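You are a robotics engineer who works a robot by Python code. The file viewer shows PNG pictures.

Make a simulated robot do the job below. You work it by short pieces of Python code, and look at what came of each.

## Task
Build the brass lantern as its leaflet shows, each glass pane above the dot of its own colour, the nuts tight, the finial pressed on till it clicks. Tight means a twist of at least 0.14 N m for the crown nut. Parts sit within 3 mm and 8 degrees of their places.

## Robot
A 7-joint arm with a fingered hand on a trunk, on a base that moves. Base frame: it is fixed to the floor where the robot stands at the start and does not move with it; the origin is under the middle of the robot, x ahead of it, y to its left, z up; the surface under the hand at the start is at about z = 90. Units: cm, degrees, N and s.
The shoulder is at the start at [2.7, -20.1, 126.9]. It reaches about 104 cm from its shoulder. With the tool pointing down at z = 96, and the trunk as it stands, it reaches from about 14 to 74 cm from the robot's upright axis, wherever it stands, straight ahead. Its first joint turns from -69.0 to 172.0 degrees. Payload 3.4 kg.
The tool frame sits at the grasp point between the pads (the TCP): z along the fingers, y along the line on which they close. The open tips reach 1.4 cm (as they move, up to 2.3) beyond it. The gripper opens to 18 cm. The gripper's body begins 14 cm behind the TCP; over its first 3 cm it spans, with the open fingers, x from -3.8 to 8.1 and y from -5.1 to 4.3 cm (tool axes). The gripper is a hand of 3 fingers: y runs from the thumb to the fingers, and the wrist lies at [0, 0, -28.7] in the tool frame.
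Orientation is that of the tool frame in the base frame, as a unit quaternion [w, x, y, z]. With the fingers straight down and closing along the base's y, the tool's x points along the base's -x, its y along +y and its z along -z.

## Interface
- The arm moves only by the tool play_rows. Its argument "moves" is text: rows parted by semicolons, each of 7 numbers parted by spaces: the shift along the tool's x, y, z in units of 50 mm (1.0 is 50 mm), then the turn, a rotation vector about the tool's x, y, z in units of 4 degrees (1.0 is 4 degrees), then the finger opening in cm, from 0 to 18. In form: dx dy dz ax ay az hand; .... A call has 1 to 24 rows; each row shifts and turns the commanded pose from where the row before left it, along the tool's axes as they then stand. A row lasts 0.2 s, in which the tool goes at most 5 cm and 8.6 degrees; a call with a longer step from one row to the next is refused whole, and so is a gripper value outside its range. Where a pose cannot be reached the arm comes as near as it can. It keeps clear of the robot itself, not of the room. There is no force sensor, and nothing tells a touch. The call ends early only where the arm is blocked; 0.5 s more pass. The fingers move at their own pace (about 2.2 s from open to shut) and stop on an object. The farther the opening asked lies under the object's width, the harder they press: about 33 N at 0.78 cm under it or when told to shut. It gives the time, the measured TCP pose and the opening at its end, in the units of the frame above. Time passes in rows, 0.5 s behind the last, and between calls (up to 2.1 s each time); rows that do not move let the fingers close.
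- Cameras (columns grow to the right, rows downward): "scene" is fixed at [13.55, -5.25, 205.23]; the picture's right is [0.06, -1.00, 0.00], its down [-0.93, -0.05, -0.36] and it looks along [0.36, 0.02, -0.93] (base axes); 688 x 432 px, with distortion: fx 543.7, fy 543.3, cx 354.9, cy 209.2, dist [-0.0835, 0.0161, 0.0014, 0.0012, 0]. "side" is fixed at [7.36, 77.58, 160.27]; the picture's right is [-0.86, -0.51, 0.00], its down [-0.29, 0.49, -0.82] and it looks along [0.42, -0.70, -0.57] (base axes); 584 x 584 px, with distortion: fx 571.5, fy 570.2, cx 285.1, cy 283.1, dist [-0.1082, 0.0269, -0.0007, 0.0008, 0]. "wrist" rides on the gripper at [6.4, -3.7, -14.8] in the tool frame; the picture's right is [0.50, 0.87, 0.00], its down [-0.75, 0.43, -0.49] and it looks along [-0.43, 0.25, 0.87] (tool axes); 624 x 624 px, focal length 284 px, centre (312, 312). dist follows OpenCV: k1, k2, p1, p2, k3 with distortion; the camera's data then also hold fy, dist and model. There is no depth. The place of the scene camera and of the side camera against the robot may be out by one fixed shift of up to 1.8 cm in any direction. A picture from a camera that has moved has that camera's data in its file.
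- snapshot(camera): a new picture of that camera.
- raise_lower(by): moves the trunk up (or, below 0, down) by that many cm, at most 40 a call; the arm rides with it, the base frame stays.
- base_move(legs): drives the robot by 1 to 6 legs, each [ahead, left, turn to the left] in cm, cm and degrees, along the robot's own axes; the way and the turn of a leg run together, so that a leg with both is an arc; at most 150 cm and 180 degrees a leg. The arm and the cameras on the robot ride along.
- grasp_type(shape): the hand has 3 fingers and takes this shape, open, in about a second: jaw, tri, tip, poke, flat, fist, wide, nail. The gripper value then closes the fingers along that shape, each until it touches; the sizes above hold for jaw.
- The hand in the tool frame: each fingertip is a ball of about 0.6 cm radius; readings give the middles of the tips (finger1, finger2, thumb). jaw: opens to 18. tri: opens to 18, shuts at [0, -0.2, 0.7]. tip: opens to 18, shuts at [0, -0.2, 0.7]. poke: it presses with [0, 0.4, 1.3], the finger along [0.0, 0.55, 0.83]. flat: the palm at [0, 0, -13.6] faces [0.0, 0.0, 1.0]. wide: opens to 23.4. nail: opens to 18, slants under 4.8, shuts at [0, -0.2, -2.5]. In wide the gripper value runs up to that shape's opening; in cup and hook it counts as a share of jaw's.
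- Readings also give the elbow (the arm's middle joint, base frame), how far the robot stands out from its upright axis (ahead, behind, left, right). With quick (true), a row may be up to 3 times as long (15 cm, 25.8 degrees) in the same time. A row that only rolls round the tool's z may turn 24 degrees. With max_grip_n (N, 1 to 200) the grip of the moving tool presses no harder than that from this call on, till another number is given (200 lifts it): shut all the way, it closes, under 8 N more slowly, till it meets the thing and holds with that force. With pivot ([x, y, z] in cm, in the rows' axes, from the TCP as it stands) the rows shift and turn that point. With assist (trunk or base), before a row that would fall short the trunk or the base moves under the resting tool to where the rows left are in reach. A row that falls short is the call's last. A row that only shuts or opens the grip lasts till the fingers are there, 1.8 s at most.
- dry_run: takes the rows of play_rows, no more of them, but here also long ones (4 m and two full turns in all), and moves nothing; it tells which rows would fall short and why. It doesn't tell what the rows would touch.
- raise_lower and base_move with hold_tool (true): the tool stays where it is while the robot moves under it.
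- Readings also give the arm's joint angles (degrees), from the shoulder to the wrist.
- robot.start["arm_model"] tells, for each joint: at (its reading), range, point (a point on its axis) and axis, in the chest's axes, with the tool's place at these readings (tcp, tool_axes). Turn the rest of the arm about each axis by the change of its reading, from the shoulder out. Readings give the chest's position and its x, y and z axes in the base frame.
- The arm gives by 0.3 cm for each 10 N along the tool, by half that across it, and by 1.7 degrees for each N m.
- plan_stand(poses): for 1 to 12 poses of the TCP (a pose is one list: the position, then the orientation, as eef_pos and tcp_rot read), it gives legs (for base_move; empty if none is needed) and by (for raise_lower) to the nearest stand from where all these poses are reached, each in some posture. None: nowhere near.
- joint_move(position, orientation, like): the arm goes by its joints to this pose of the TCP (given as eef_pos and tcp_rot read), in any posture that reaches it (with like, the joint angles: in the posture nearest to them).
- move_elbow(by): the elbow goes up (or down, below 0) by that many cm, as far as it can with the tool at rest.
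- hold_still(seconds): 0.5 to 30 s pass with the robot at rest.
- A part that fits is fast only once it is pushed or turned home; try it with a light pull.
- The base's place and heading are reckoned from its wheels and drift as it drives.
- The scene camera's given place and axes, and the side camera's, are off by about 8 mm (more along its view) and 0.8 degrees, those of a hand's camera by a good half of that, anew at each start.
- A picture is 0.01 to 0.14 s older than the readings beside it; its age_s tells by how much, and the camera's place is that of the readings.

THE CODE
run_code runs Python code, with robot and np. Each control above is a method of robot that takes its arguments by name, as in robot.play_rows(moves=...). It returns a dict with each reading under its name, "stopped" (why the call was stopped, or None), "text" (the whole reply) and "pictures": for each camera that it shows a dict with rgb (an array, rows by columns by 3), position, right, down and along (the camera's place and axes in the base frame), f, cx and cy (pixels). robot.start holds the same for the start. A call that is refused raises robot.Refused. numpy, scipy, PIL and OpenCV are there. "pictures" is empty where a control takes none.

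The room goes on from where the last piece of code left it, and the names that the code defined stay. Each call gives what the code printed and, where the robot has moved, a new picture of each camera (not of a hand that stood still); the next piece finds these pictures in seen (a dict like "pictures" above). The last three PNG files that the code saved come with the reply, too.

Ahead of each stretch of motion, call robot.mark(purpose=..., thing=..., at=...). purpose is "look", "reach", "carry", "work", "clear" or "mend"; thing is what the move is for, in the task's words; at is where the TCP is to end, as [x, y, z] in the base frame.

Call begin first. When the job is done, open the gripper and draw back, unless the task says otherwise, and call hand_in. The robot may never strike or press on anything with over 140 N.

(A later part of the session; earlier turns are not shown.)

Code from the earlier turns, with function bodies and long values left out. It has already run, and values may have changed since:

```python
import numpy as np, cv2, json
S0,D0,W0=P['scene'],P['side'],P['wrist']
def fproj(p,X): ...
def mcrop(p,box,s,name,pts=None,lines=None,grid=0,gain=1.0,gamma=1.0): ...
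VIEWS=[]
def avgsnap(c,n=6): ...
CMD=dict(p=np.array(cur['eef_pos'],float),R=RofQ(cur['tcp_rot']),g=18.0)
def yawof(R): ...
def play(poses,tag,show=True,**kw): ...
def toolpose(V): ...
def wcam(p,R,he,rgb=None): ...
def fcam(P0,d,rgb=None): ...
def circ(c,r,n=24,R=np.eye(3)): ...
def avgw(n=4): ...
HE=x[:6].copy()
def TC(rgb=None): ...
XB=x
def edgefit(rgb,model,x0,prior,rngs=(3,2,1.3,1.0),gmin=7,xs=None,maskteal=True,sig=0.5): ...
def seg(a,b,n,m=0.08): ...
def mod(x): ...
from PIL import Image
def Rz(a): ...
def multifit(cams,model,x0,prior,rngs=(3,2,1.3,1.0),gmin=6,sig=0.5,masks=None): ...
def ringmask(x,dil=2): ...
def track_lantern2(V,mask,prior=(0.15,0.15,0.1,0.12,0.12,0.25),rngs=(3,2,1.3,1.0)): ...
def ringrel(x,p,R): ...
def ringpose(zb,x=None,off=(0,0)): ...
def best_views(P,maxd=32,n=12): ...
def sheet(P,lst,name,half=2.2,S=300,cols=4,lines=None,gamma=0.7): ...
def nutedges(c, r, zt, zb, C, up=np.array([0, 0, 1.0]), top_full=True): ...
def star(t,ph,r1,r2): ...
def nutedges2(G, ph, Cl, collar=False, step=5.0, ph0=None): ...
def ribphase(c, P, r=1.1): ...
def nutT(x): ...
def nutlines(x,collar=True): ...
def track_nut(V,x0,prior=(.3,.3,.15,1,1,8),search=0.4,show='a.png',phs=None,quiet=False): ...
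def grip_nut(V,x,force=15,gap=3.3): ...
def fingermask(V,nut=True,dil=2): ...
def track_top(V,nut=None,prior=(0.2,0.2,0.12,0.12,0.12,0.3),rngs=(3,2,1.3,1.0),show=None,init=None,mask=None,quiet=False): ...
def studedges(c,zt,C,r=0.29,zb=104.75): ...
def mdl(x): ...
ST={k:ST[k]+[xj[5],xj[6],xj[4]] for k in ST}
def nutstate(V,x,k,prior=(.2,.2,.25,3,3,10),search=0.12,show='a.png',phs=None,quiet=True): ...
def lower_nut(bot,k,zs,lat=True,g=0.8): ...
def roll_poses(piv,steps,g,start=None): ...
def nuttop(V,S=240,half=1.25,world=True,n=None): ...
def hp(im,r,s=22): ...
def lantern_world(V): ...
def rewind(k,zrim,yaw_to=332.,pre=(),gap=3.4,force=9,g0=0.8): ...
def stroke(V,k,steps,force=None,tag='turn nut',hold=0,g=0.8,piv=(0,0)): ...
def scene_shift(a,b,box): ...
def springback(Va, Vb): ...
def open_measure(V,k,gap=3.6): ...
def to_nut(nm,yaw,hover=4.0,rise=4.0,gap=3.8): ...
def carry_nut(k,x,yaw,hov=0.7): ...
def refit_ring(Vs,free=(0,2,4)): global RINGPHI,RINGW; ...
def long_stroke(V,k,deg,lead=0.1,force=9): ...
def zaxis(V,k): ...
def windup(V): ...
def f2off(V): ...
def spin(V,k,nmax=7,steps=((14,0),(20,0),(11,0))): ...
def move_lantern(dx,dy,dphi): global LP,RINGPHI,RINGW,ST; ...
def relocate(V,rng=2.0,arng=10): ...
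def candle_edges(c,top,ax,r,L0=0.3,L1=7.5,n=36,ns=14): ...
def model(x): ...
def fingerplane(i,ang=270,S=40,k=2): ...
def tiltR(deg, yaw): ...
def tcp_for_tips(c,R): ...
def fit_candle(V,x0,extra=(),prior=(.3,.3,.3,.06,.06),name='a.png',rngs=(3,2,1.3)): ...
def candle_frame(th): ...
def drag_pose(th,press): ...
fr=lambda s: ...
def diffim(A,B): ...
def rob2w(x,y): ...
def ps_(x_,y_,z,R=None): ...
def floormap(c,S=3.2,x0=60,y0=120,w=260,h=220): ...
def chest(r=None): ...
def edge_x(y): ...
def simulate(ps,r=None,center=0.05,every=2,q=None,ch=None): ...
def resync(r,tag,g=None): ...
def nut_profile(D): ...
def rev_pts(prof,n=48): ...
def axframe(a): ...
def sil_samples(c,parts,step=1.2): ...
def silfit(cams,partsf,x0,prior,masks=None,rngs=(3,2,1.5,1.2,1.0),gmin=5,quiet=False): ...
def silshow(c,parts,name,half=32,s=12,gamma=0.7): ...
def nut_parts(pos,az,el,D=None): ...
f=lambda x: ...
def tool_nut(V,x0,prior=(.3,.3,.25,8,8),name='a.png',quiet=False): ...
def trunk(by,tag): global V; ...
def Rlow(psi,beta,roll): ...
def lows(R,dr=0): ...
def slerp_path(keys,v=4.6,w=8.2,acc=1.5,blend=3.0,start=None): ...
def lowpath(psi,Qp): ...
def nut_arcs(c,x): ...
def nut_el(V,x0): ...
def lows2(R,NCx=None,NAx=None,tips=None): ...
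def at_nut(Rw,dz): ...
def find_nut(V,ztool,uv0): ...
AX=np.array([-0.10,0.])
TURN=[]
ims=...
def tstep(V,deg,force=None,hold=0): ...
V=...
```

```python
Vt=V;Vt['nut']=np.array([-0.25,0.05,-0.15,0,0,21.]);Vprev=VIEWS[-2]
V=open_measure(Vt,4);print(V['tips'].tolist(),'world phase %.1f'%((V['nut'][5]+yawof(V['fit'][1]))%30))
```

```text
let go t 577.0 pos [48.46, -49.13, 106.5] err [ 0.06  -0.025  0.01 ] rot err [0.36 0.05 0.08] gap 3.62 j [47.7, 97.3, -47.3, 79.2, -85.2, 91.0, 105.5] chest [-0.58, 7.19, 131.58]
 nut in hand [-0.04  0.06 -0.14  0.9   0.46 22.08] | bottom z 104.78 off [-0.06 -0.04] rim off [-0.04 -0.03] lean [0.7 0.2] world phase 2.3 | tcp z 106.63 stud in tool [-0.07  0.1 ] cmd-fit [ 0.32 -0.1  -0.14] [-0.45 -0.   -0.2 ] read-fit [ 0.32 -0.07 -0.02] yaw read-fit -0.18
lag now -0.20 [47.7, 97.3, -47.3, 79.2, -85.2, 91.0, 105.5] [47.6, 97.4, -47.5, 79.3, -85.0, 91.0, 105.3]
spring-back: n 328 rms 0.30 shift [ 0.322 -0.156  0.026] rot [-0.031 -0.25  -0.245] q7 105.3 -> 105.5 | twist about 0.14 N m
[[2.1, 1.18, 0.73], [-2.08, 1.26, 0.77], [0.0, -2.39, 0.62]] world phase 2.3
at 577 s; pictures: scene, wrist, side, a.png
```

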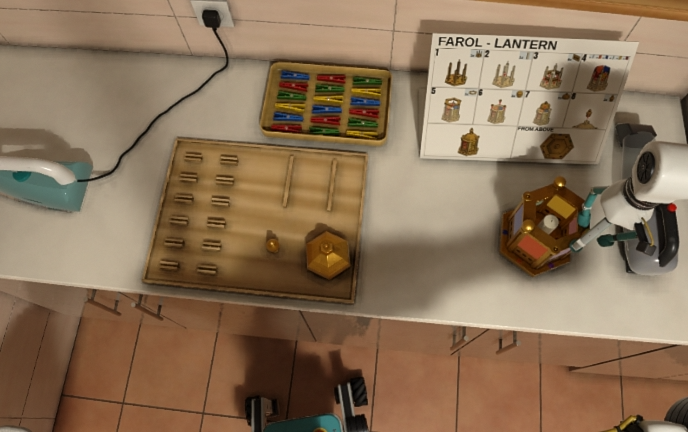

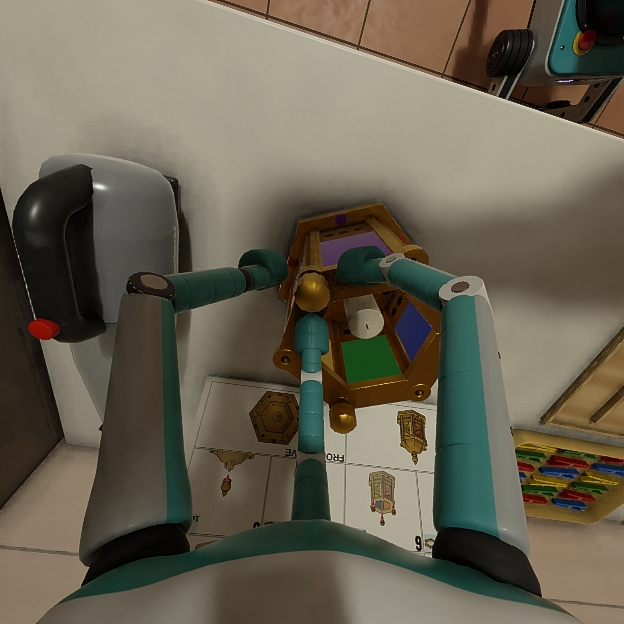

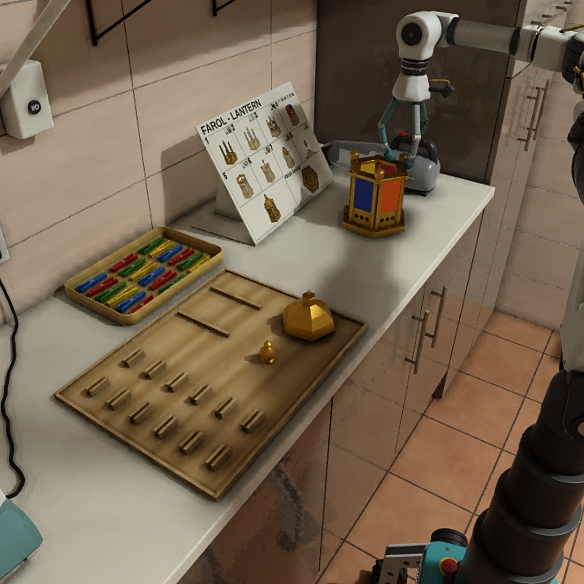

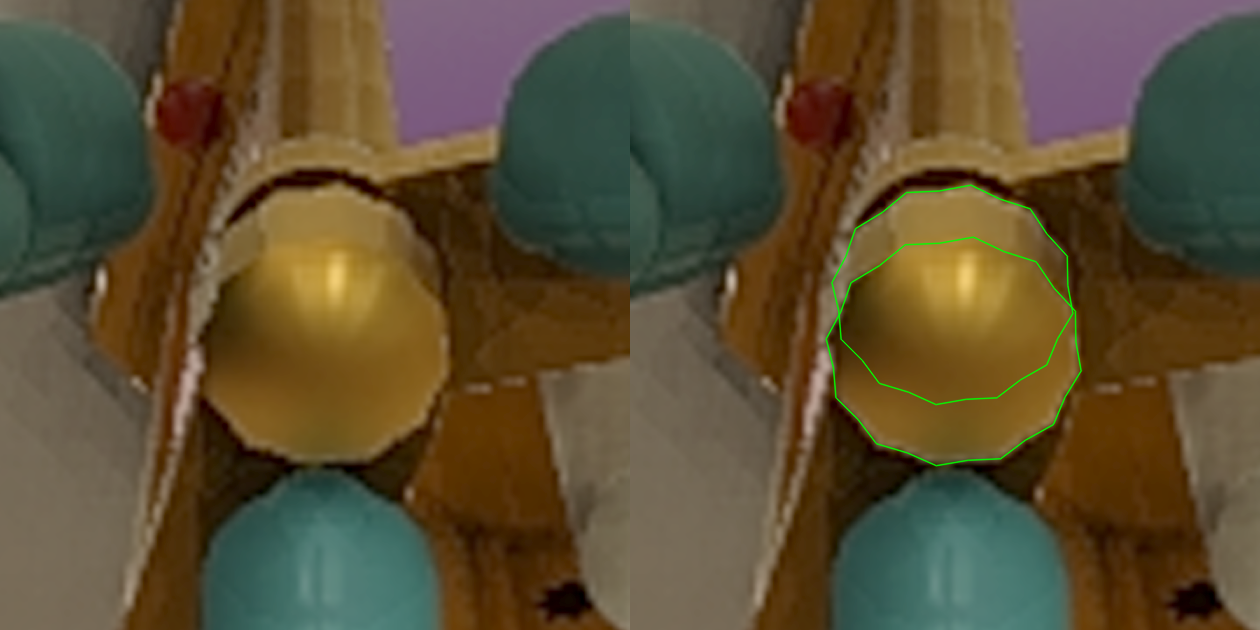

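```python
p,R=V['fit'];sx=R.T@(np.r_[ST[4][:2],p[2]]-p);d=R@np.r_[(sx[:2]+V['nut'][:2])/2-AX,0];print(d)
P=CMD['p']+d*[1,1,0];Rc=CMD['R'].copy()
Vg=play([(P,Rc,3.0),(P,Rc,0.8),(P,Rc,0.8)],'regrip',max_grip_n=31);Vg['wrist']['rgb']=avgw(6)
x,p,R,bot=nutstate(Vg,np.r_[AX,-0.14,0,0,V['nut'][5]],4,phs=(-10,0,10));print(Vg['tips'].tolist(),'bend %.1f'%f2off(Vg),'lag %.2f'%lantern_world(Vg))
V=Vg
if abs(f2off(Vg))<3 and np.abs(x[:2]-AX).max()<0.2: V=tstep(Vg,13)
```

```text
[-0.015  0.092  0.001]
regrip t 578.3 pos [48.36, -49.11, 106.46] err [-0.025 -0.097 -0.03 ] rot err [0.36 0.05 0.08] gap 2.48 j [47.6, 97.5, -47.5, 79.5, -85.0, 90.8, 105.7] chest [-0.58, 7.14, 131.58]
 nut in hand [-0.17  0.07 -0.16  2.25  0.16 21.27] | bottom z 104.72 off [-0.06 -0.08] rim off [-0.03 -0.03] lean [0.9 1.6] world phase 1.4 | tcp z 106.56 stud in tool [-0.18  0.1 ] cmd-fit [ 0.41 -0.05 -0.07] [-0.42 -0.02 -0.1 ] read-fit [ 0.32  0.01 -0.1 ] yaw read-fit -0.21
[[1.05, 0.71, 0.46], [-1.25, 0.67, 0.64], [-0.02, -1.29, 0.37]] bend -0.9 lag -0.10
turn nut t 579.3 pos [48.5, -49.15, 106.41] err [ 0.115 -0.137 -0.08 ] rot err [ 0.47 -0.02 -0.24] gap 2.49 j [55.0, 96.6, -53.6, 79.4, -86.3, 91.6, 119.0] chest [-0.53, 7.05, 131.8]
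 nut in hand [-0.03  0.05 -0.14  1.74  0.43 35.76] | bottom z 104.73 off [-0.07 -0.05] rim off [-0.03 -0.03] lean [1.1 0.6] world phase 2.8 | tcp z 106.59 stud in tool [-0.05  0.08] cmd-fit [ 0.29 -0.03 -0.1 ] [-0.62  0.23  0.  ] read-fit [ 0.18 -0.15 -0.02] yaw read-fit -0.32
 turned 13, slip mod 30: 14.5 lantern turn 0.00 tips [[1.28, 0.38, 0.46], [-1.08, 0.94, 0.56], [-0.02, -1.29, 0.37]]
   nut turned -1.4 (mod 30), bend 3.4 tip angles [-13. -11.  -1.]
at 579 s; pictures: scene, wrist, side, a.png
```

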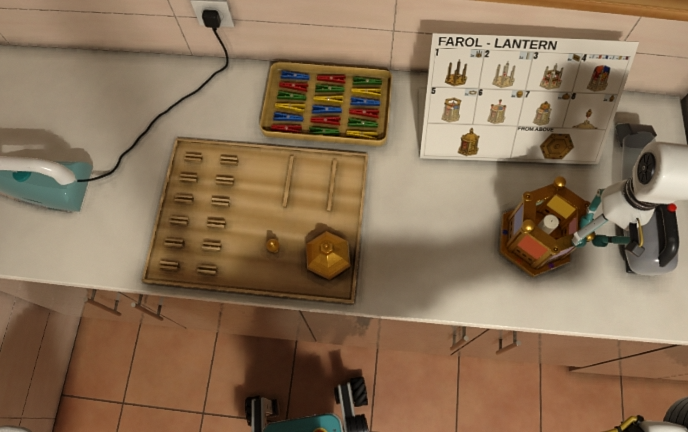

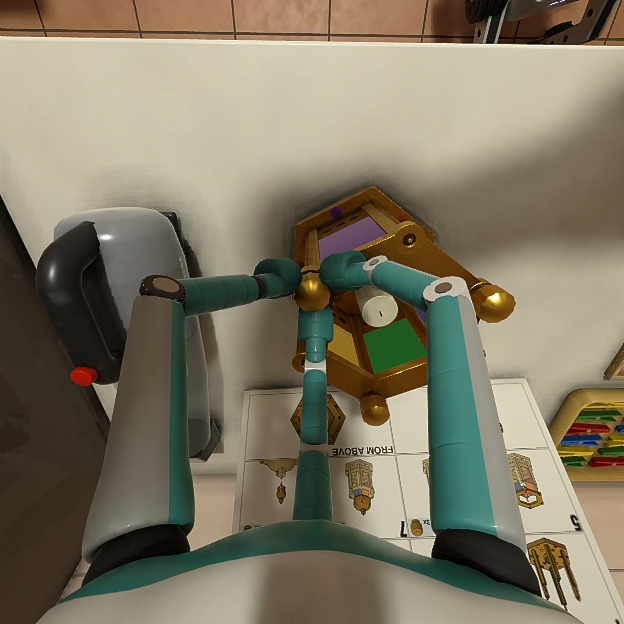

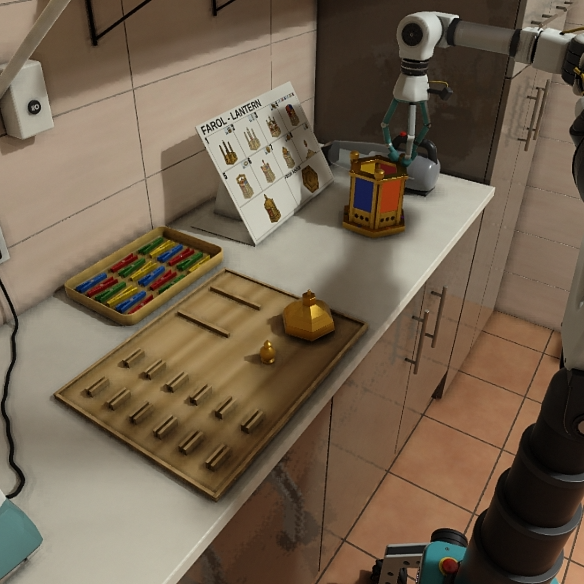

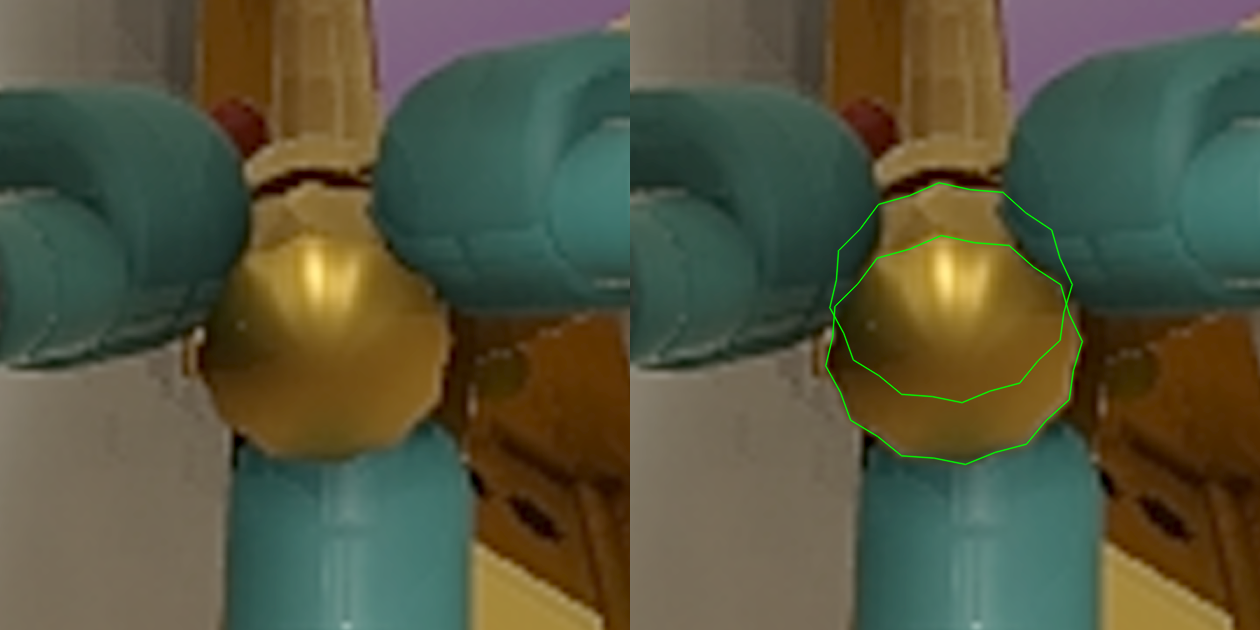

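```python
import inspect
Sd=fcam(D0,XB[12:18],avgsnap('side',10)['rgb']);Sc=fcam(S0,XB[6:12],avgsnap('scene',10)['rgb'])
Image.fromarray(np.hstack([np.pad(Sc['rgb'],((0,584-432),(0,0),(0,0))),Sd['rgb']])).save('a.png')
def around(c,X,half,s,name=None,**kw):
    m=fproj(c,np.array(X,float))[0];return mcrop(c,(m[0]-half,m[1]-half,m[0]+half,m[1]+half),s,name,**kw)
Image.fromarray(np.hstack([around(Sd,(46.8,2.1,95),50,7,gamma=0.8),around(Sc,(46.8,2.1,95),35,10,gamma=0.8)])).save('b.png')
Image.fromarray(np.hstack([around(Sd,(48.4,14.2,93),25,14,gamma=0.8),around(Sc,(48.4,14.2,93),17.5,20,gamma=0.8)[:700,:700]])).save('c.png')
for i,v in enumerate(VIEWS):
    W=v['wrist'];C=np.array(W['position'])
    try:
        uv=fproj(W,[46.8,2.1,95])[0];d=np.linalg.norm(C-[46.8,2.1,95]);dz=(np.array([46.8,2.1,95])-C)@np.array(W['along'])
        uv2=fproj(W,[48.4,14.2,93])[0];d2=np.linalg.norm(C-[48.4,14.2,93]);dz2=(np.array([48.4,14.2,93])-C)@np.array(W['along'])
        a=dz>0 and uv.min()>30 and uv.max()<594 and d<32;b=dz2>0 and uv2.min()>30 and uv2.max()<594 and d2<32
        if a or b: print(i,v.get('tag'),C.round(1),'dome' if a else '',uv.round(),round(d,1),'fin' if b else '',uv2.round(),round(d2,1))
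    except Exception as e: print(i,e)
```

```text
side diff 0.8229762854194033
scene diff 0.8537842287539478
60 grip [ 66.3  19.9 113.2]  [901. -42.] 32.1 fin [590. 200.] 27.6
65 pre purple glass pane [ 61.3  20.2 120.3]  [655. -32.] 34.3 fin [478. 156.] 30.7
66 grip [ 61.1  20.2 113.3]  [ 840. -134.] 29.4 fin [534. 157.] 24.7
71 pre red glass pane [ 56.   20.4 120.4]  [602. -96.] 32.6 fin [432. 122.] 29.1
72 grip [ 55.9  20.6 113.4]  [ 783. -257.] 27.6 fin [476. 107.] 22.6
77 pre yellow glass pane [ 50.8  20.8 120.2]  [ 546. -188.] 31.6 fin [380.  75.] 28.1
78 grip [ 50.7  20.8 113.1]  [ 713. -435.] 26.4 fin [406.  45.] 21.3
89 pre ring [ 71.1   6.3 113.2] dome [372. 434.] 30.6 fin [250. 412.] 31.4
90 at ring [ 70.8   6.4 107.5] dome [382. 493.] 27.4 fin [234. 463.] 27.8
91 grip ring [ 70.8   6.4 107.5] dome [382. 493.] 27.4 fin [234. 463.] 27.8
92 lift ring [ 70.8   6.4 110.1] dome [376. 463.] 28.7 fin [240. 437.] 29.2
97 pre nut A [ 72.2  17.2 111.3]  [484. 457.] 33.7 fin [352. 431.] 30.1
98 at nut [ 72.2  17.3 107.2] dome [511. 505.] 32.0 fin [358. 472.] 27.9
99 grip nut [ 72.2  17.2 107.2]  [511. 506.] 32.0 fin [358. 473.] 27.9
100 lift nut [ 72.1  17.3 109.6]  [495. 476.] 32.9 fin [355. 446.] 29.1
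137 pre nut B [ 56.8  13.2 111.1]  [ 663. -155.] 21.9 fin [445. 201.] 19.9
138 at nut [ 56.6  13.1 107.4]  [ 826. -302.] 19.3 fin [471. 213.] 16.6
139 grip nut [ 56.6  13.2 107.4]  [ 830. -307.] 19.3 fin [472. 212.] 16.6
180 nut over counter [ 45.2 -27.9 102.8] dome [204. 286.] 31.0  [198. 277.] 43.3
181 nut down on counter [ 45.2 -28.  101.3] dome [193. 280.] 30.8  [192. 272.] 43.1
186 nut upright over counter [ 46.5 -28.3 101.4] dome [223. 284.] 31.1  [222. 273.] 43.4
187 nut standing [ 46.4 -28.3 100.5] dome [214. 281.] 30.9  [215. 270.] 43.2
at 579 s; pictures: a.png, b.png, c.png
```

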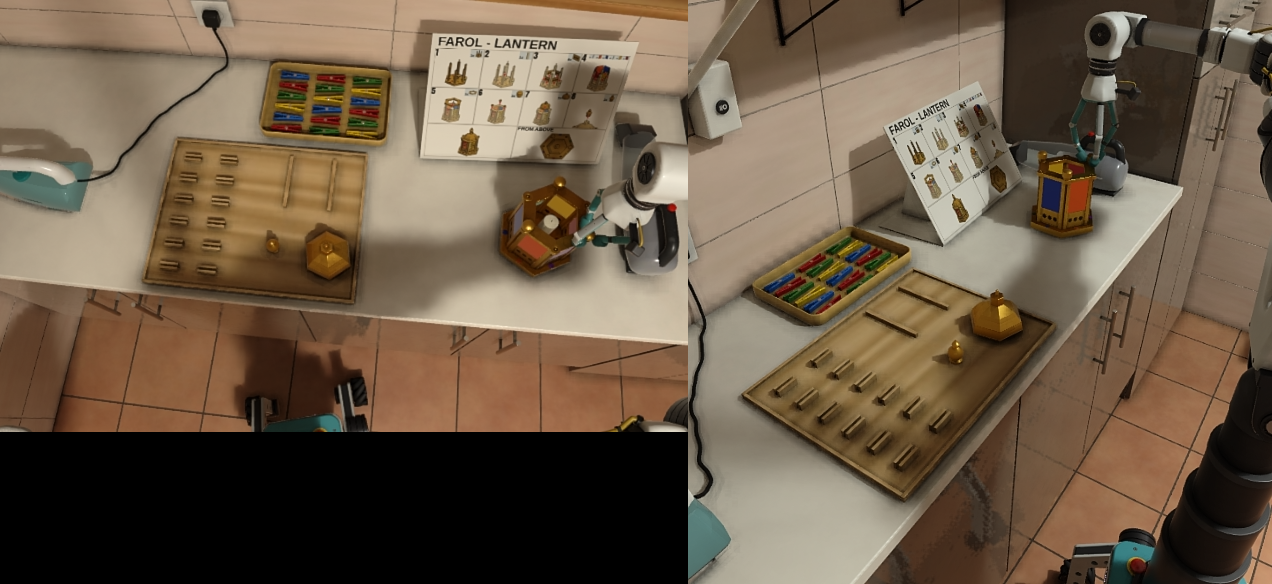

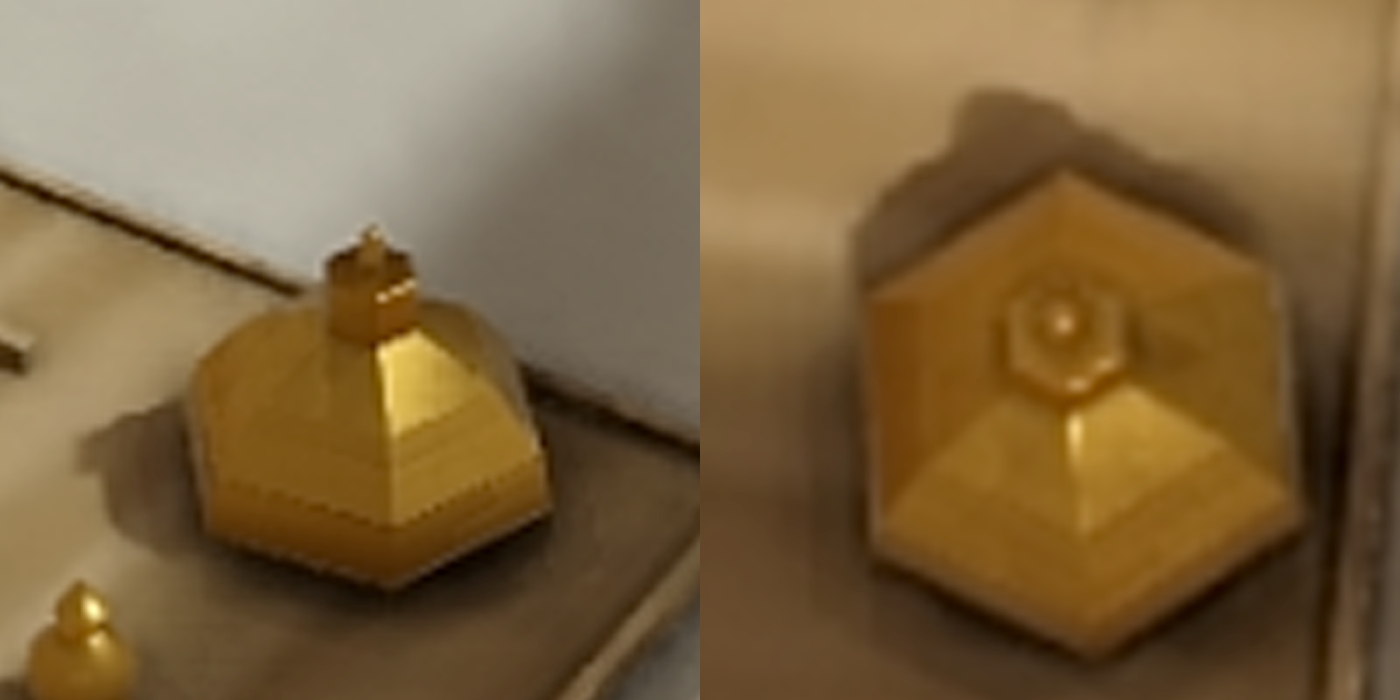

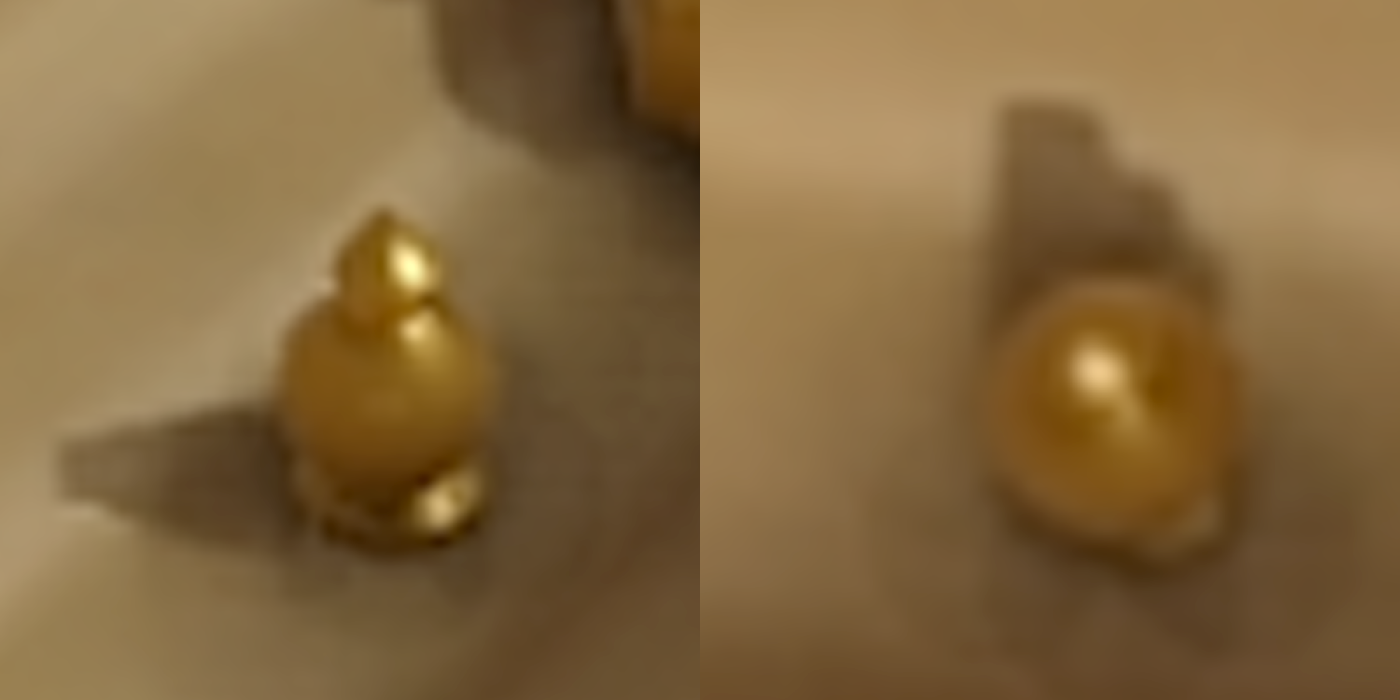

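```python
ims=[around(VIEWS[i]['wrist'],(46.8,2.1,95),70,5,gamma=0.75) for i in (181,187,90,89)]
Image.fromarray(np.vstack([np.hstack(ims[:2]),np.hstack(ims[2:])])).save('a.png')
ims=[around(VIEWS[i]['wrist'],(48.4,14.2,93),h,s,gamma=0.75) for i,h,s in ((138,70,5),(137,70,5),(98,35,10),(90,35,10))]
Image.fromarray(np.vstack([np.hstack(ims[:2]),np.hstack(ims[2:])])).save('b.png')
mcrop(Sc,(415,25,645,170),6,'c.png')
print(len(VIEWS),[ (i,VIEWS[i]['tag']) for i in range(175,len(VIEWS))])
```

```text
213 [(175, 'at nut on floor'), (176, 'grip nut on floor'), (177, 'lift nut'), (178, 'trunk up'), (179, 'trunk up'), (180, 'nut over counter'), (181, 'nut down on counter'), (182, 'nut lying low'), (183, 'nut laid down'), (184, 'at nut'), (185, 'pinch nut'), (186, 'nut upright over counter'), (187, 'nut standing'), (188, 'over standing nut'), (189, 'over standing nut'), (190, 'at nut'), (191, 'grip nut'), (192, 'nut over'), (193, 'nut down'), (194, 'nut down'), (195, 'nut down'), (196, 'turn nut'), (197, 'regrip'), (198, 'turn nut'), (199, 'regrip'), (200, 'turn nut'), (201, 'regrip'), (202, 'turn nut'), (203, 'turn nut'), (204, 'turn nut'), (205, 'turn nut'), (206, 'turn nut'), (207, 'turn nut'), (208, 'turn nut'), (209, 'turn nut'), (210, 'let go'), (211, 'regrip'), (212, 'turn nut')]
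at 579 s; pictures: a.png, b.png, c.png
```

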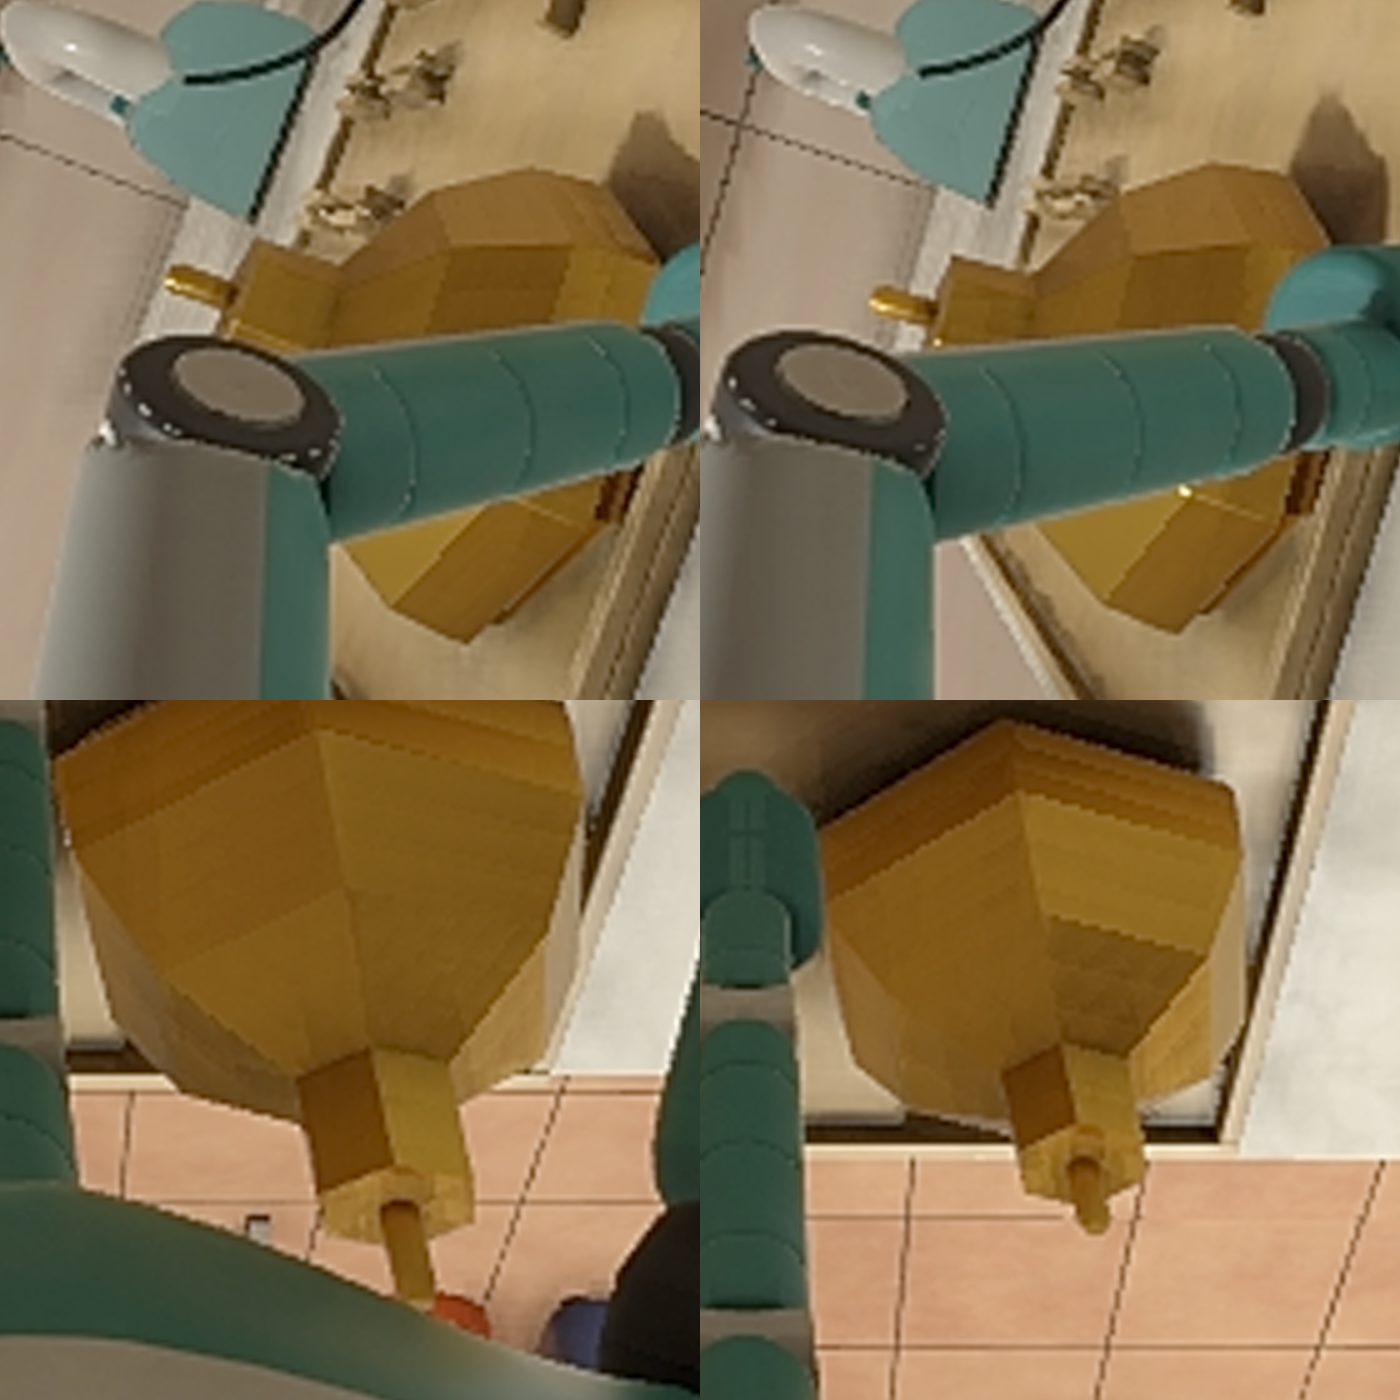

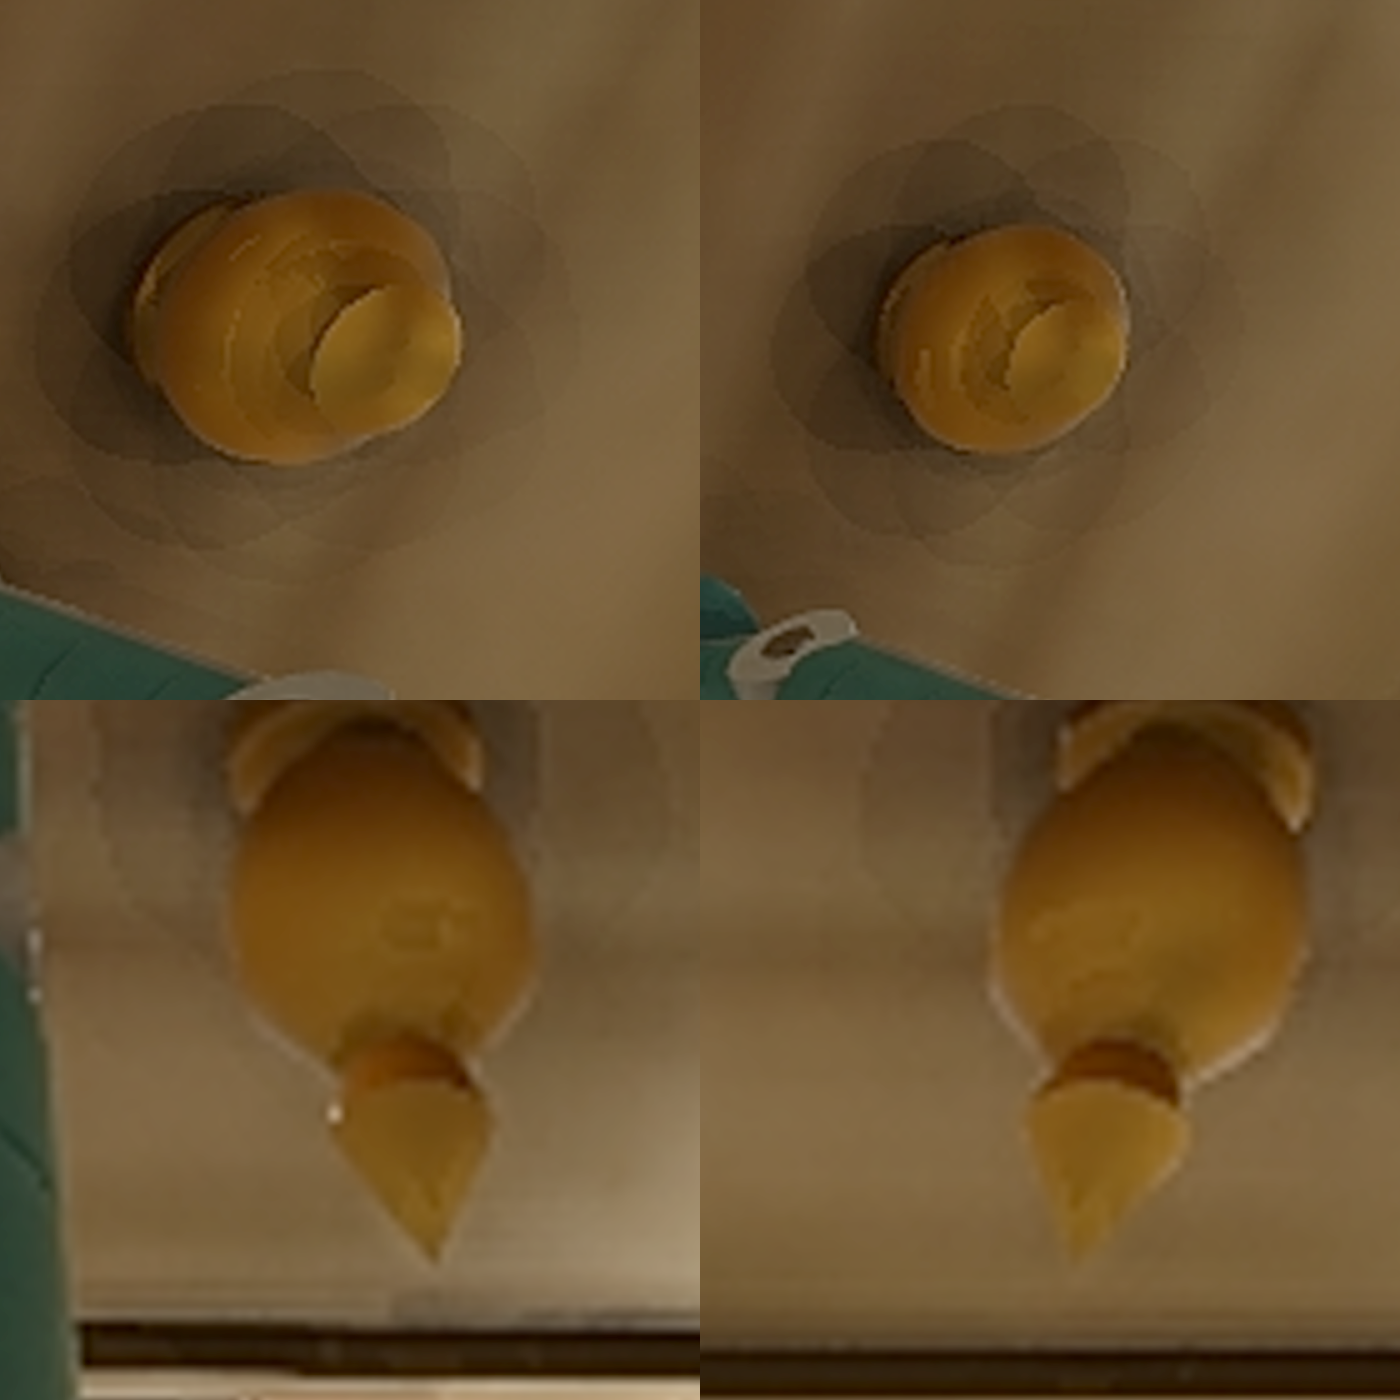

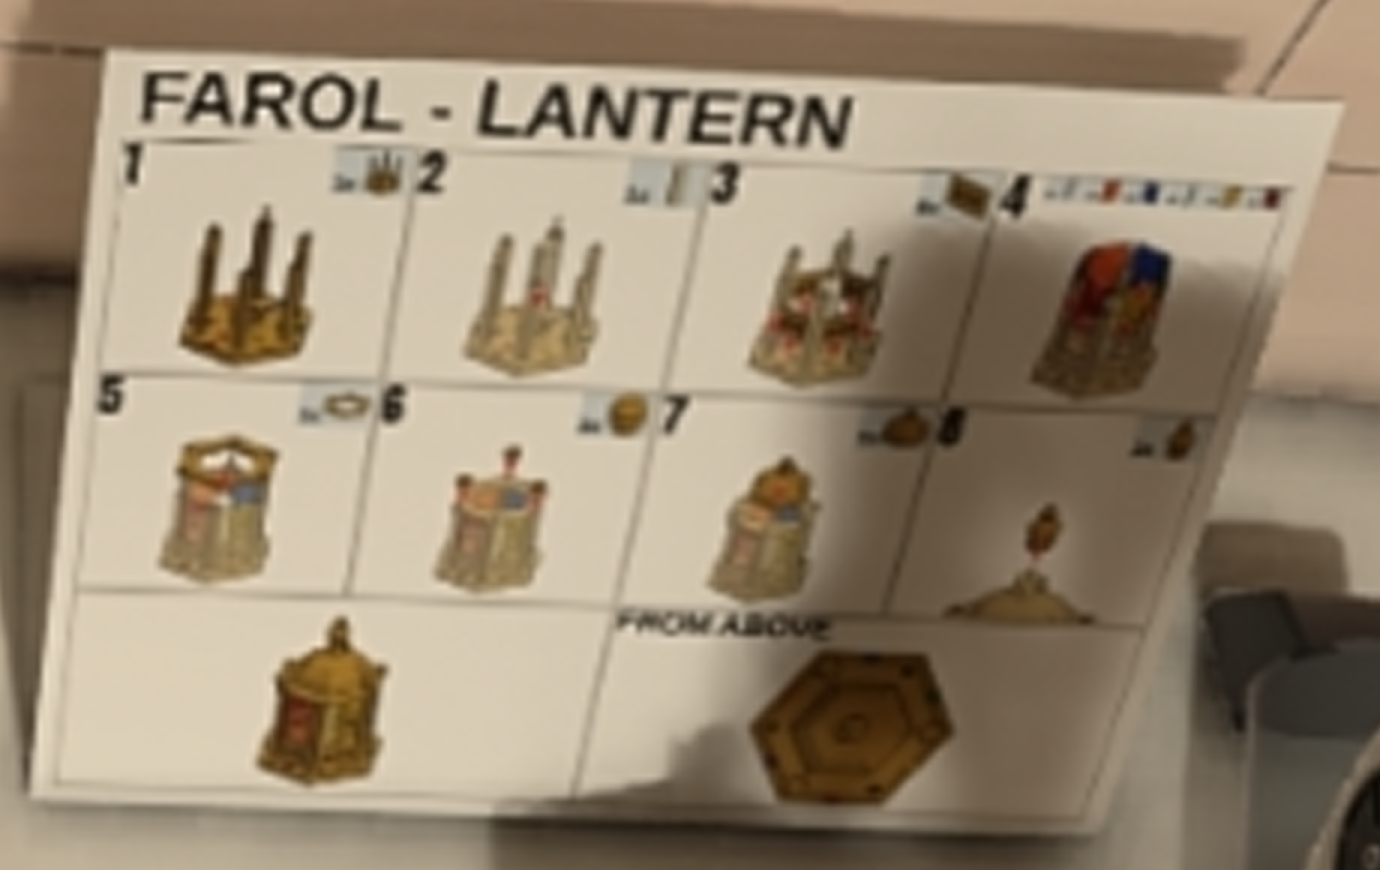

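```python
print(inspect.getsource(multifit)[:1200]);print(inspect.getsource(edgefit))
def vcam(i):
    V=VIEWS[i];p,R=toolpose(V);return wcam(p,R,HE,V['wrist']['rgb'])
# dome: DG = spigot r, band z0, band r0, band z1, band r1, z2,r2, z3, knob r, z4, peg r, peg z
DG=np.array([4.75,0.7,5.2,2.3,5.1,4.3,3.6,6.0,1.3,7.9,0.28,9.3])
def hexring(r,z,ph=0): 
    t=np.radians(ph+60*np.arange(6));return np.c_[r*np.cos(t),r*np.sin(t),np.full(6,z)]
def domerings(G):
    return [(G[0],0),(G[0],G[1]),(G[2],G[1]),(G[4],G[3]),(G[6],G[5]),(G[8],G[7]),(G[8],G[9])]
def domelines(G,P,R):
    rs=[hexring(r,z) for r,z in domerings(G)];L=[np.vstack([h,h[:1]]) for h in rs]+[np.array([h[k] for h in rs]) for k in range(6)]
    L+=[circ((0,0,G[9]),G[10],12),circ((0,0,G[11]),G[10],12)]
    return [l@R.T+P for l in L]
cams={i:vcam(i) for i in (89,90,92,181,187,186,180)}
def dshow(c,G,P,R,half=85,S=680):
    return around(c,P+[0,0,4.5],half,S/(2*half),gamma=0.75,lines=domelines(G,P,R))[:S,:S]
DP=np.array([46.8,2.1,90.5]);DPH=3
Image.fromarray(np.vstack([np.hstack([dshow(cams[90],DG,DP,Rz(DPH)),dshow(cams[89],DG,DP,Rz(DPH))]),np.hstack([dshow(cams[187],DG,DP,Rz(DPH)),dshow(Sd,DG,DP,Rz(DPH),40)])])).save('a.png')
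```

```text
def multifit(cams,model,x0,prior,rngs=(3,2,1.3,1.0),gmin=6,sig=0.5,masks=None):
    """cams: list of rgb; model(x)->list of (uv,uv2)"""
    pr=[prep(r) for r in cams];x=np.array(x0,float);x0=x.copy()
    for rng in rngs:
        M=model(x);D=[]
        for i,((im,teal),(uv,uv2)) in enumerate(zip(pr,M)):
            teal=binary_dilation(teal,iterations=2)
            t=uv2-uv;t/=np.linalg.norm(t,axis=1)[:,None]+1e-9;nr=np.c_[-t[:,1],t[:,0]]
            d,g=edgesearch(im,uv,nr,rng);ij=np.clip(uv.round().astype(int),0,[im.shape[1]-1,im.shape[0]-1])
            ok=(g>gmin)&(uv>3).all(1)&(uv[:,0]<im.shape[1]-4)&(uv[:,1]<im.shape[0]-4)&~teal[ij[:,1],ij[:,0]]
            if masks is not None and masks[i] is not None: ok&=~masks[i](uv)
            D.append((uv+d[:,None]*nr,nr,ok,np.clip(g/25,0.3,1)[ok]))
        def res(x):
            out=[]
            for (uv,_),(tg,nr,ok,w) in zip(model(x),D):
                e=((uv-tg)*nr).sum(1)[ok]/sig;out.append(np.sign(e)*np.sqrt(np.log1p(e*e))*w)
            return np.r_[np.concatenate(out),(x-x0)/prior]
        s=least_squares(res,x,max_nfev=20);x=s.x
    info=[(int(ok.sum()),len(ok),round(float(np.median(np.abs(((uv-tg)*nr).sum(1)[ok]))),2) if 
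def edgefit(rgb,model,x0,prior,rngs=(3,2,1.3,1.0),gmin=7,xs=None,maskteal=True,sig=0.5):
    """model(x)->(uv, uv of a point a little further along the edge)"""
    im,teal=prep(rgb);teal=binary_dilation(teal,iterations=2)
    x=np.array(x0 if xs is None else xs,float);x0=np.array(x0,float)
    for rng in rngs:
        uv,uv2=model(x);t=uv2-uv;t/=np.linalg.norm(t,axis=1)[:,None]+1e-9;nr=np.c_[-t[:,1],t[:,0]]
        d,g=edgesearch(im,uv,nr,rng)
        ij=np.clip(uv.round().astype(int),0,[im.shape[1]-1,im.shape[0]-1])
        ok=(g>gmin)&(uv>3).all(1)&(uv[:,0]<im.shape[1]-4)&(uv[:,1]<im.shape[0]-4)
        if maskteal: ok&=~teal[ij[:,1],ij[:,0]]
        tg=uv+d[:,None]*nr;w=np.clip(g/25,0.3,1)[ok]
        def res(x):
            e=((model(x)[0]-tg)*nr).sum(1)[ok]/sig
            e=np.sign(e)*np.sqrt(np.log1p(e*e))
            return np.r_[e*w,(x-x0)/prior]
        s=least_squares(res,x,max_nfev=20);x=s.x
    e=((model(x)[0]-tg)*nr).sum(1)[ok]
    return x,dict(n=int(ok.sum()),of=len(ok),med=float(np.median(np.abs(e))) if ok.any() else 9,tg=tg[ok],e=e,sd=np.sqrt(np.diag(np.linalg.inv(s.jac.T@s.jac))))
at 579 s; pictures: a.png
```

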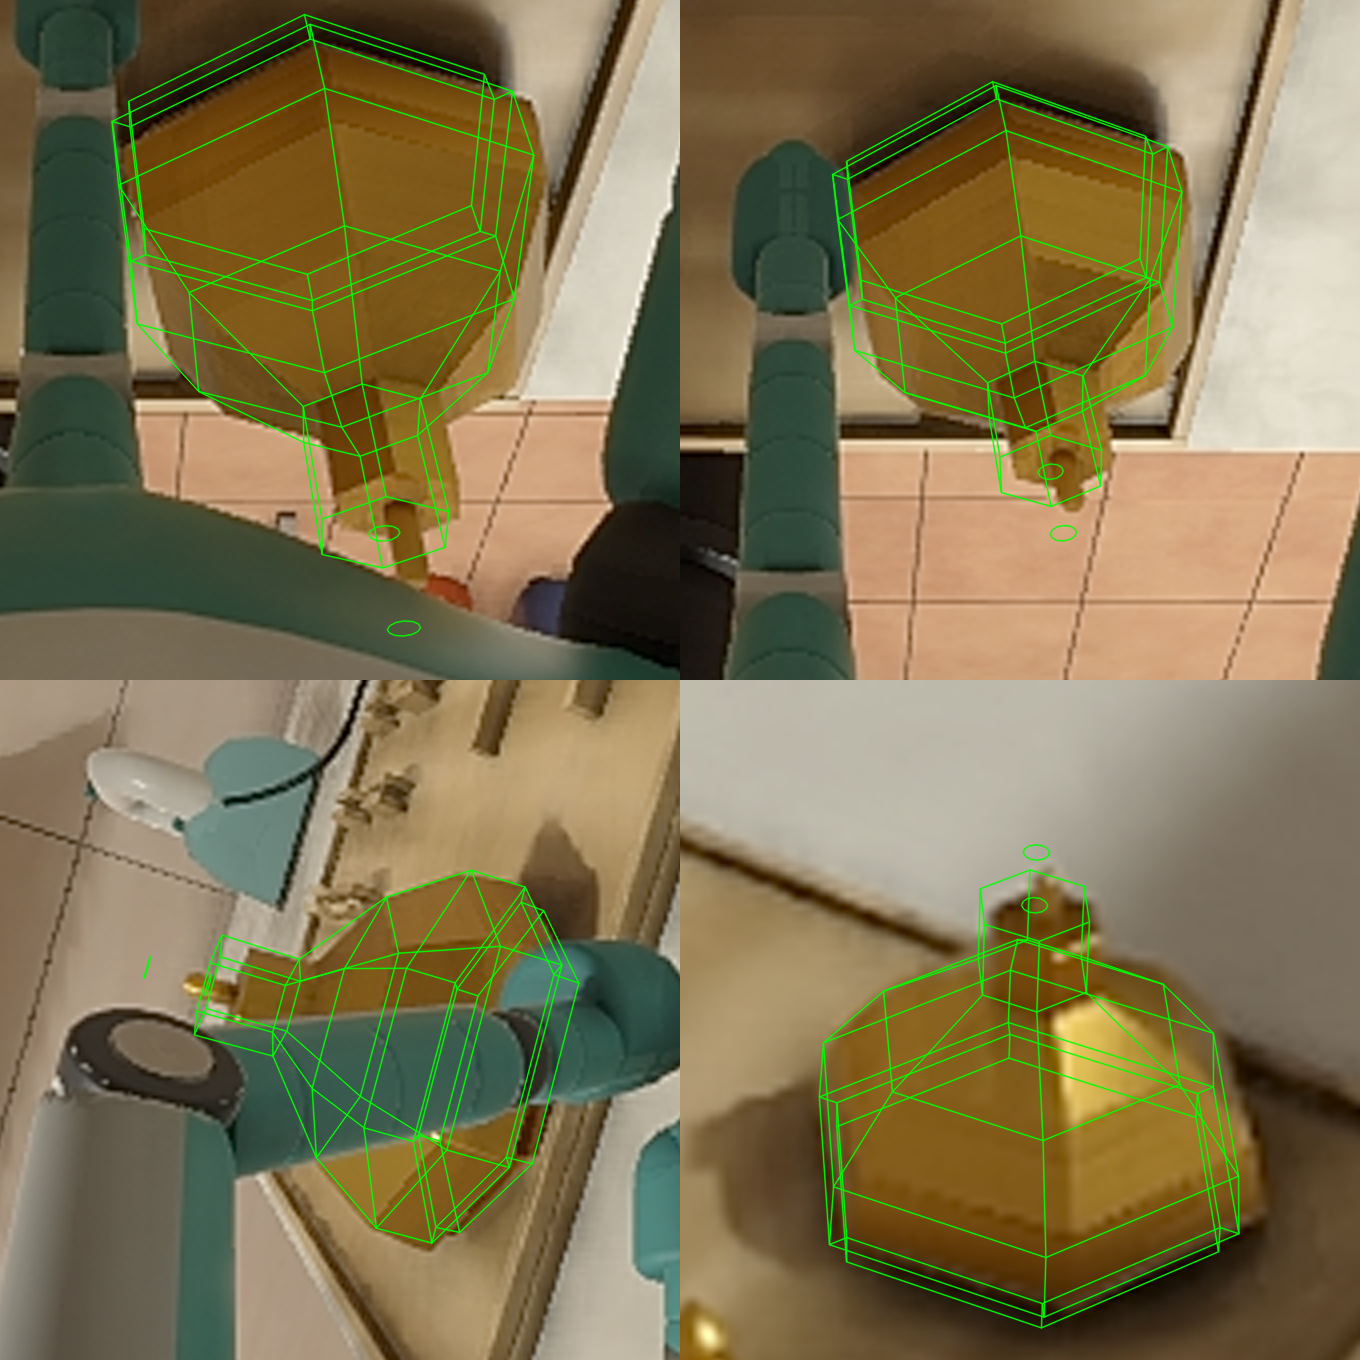

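```python
def pix(c,P,half,S,xy):
    m=fproj(c,P+[0,0,4.5])[0];s=S/(2*half);x0,y0=int(m[0]-half),int(m[1]-half)
    return np.array([(xy[0]-(s-1)/2)/s+x0,(xy[1]-(s-1)/2)/s+y0])
def dv(G,ring,k): r,z=domerings(G)[ring];return hexring(r,z)[k]
# which corner is which in each picture
for nm,c,half in(('90',cams[90],85),('187',cams[187],85),('Sd',Sd,40)):
    m=fproj(c,DP+[0,0,4.5])[0];s=680/(2*half)
    print(nm,[(k,((fproj(c,dv(DG,3,k)@Rz(DPH).T+DP)[0]-[int(m[0]-half),int(m[1]-half)])*s).round().tolist()) for k in range(6)])
def dometris(G):
    rs=[hexring(r,z) for r,z in domerings(G)];T=[]
    for a,b in zip(rs[:-1],rs[1:]):
        for k in range(6): T+=[(a[k],a[(k+1)%6],b[k]),(a[(k+1)%6],b[(k+1)%6],b[k])]
    for k in range(1,5): T.append((rs[-1][0],rs[-1][k],rs[-1][k+1]))
    a,b=hexring(G[10]*1.1,G[9]),hexring(G[10]*1.1,G[11])
    for k in range(6): T+=[(a[k],a[(k+1)%6],b[k]),(a[(k+1)%6],b[(k+1)%6],b[k])]
    return np.array(T)
def hidden(C,P,T,eps=0.06):
    D=C-P;D/=np.linalg.norm(D,axis=1)[:,None];e1=T[:,1]-T[:,0];e2=T[:,2]-T[:,0]
    h=np.cross(D[:,None],e2[None]);a=(h*e1[None]).sum(2);f=1/np.where(abs(a)<1e-9,1e-9,a);s=P[:,None]-T[None,:,0]
    u=f*(s*h).sum(2);q=np.cross(s,e1[None]);v=f*(q*D[:,None]).sum(2);t=f*(q*e2[None]).sum(2)
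    return ((u>=0)&(v>=0)&(u+v<=1)&(t>eps)).any(1)
def domeedges(G,Cl,dens=1.0):
    rs=[hexring(r,z) for r,z in domerings(G)];S=[]
    for i,h in enumerate(rs):
        if i==1: continue
        for k in range(6): S.append(seg(h[k],h[(k+1)%6],int(dens*(14 if i<5 else 6)),0.12))
    for i in (0,2,3,4,5):
        for k in range(6): S.append(seg(rs[i][k],rs[i+1][k],int(dens*(2 if i==0 else 7)),0.2))
    u=np.cross([0,0,1.],Cl);u/=np.linalg.norm(u)
    for sg in(-1,1): S.append(seg(sg*u*G[10]+[0,0,G[9]+0.3],sg*u*G[10]+[0,0,G[11]-0.3],6))
    A=np.vstack([s[0] for s in S]);B=np.vstack([s[1] for s in S]);return A,B
```

```text
90 [(0, [323.0, 86.0]), (1, [117.0, 183.0]), (2, [135.0, 322.0]), (3, [322.0, 371.0]), (4, [512.0, 297.0]), (5, [532.0, 153.0])]
187 [(0, [469.0, 188.0]), (1, [404.0, 286.0]), (2, [362.0, 446.0]), (3, [374.0, 546.0]), (4, [445.0, 468.0]), (5, [498.0, 264.0])]
Sd [(0, [139.0, 359.0]), (1, [149.0, 503.0]), (2, [362.0, 573.0]), (3, [554.0, 492.0]), (4, [529.0, 349.0]), (5, [326.0, 286.0])]
at 579 s; pictures: none, as the robot has not moved
```

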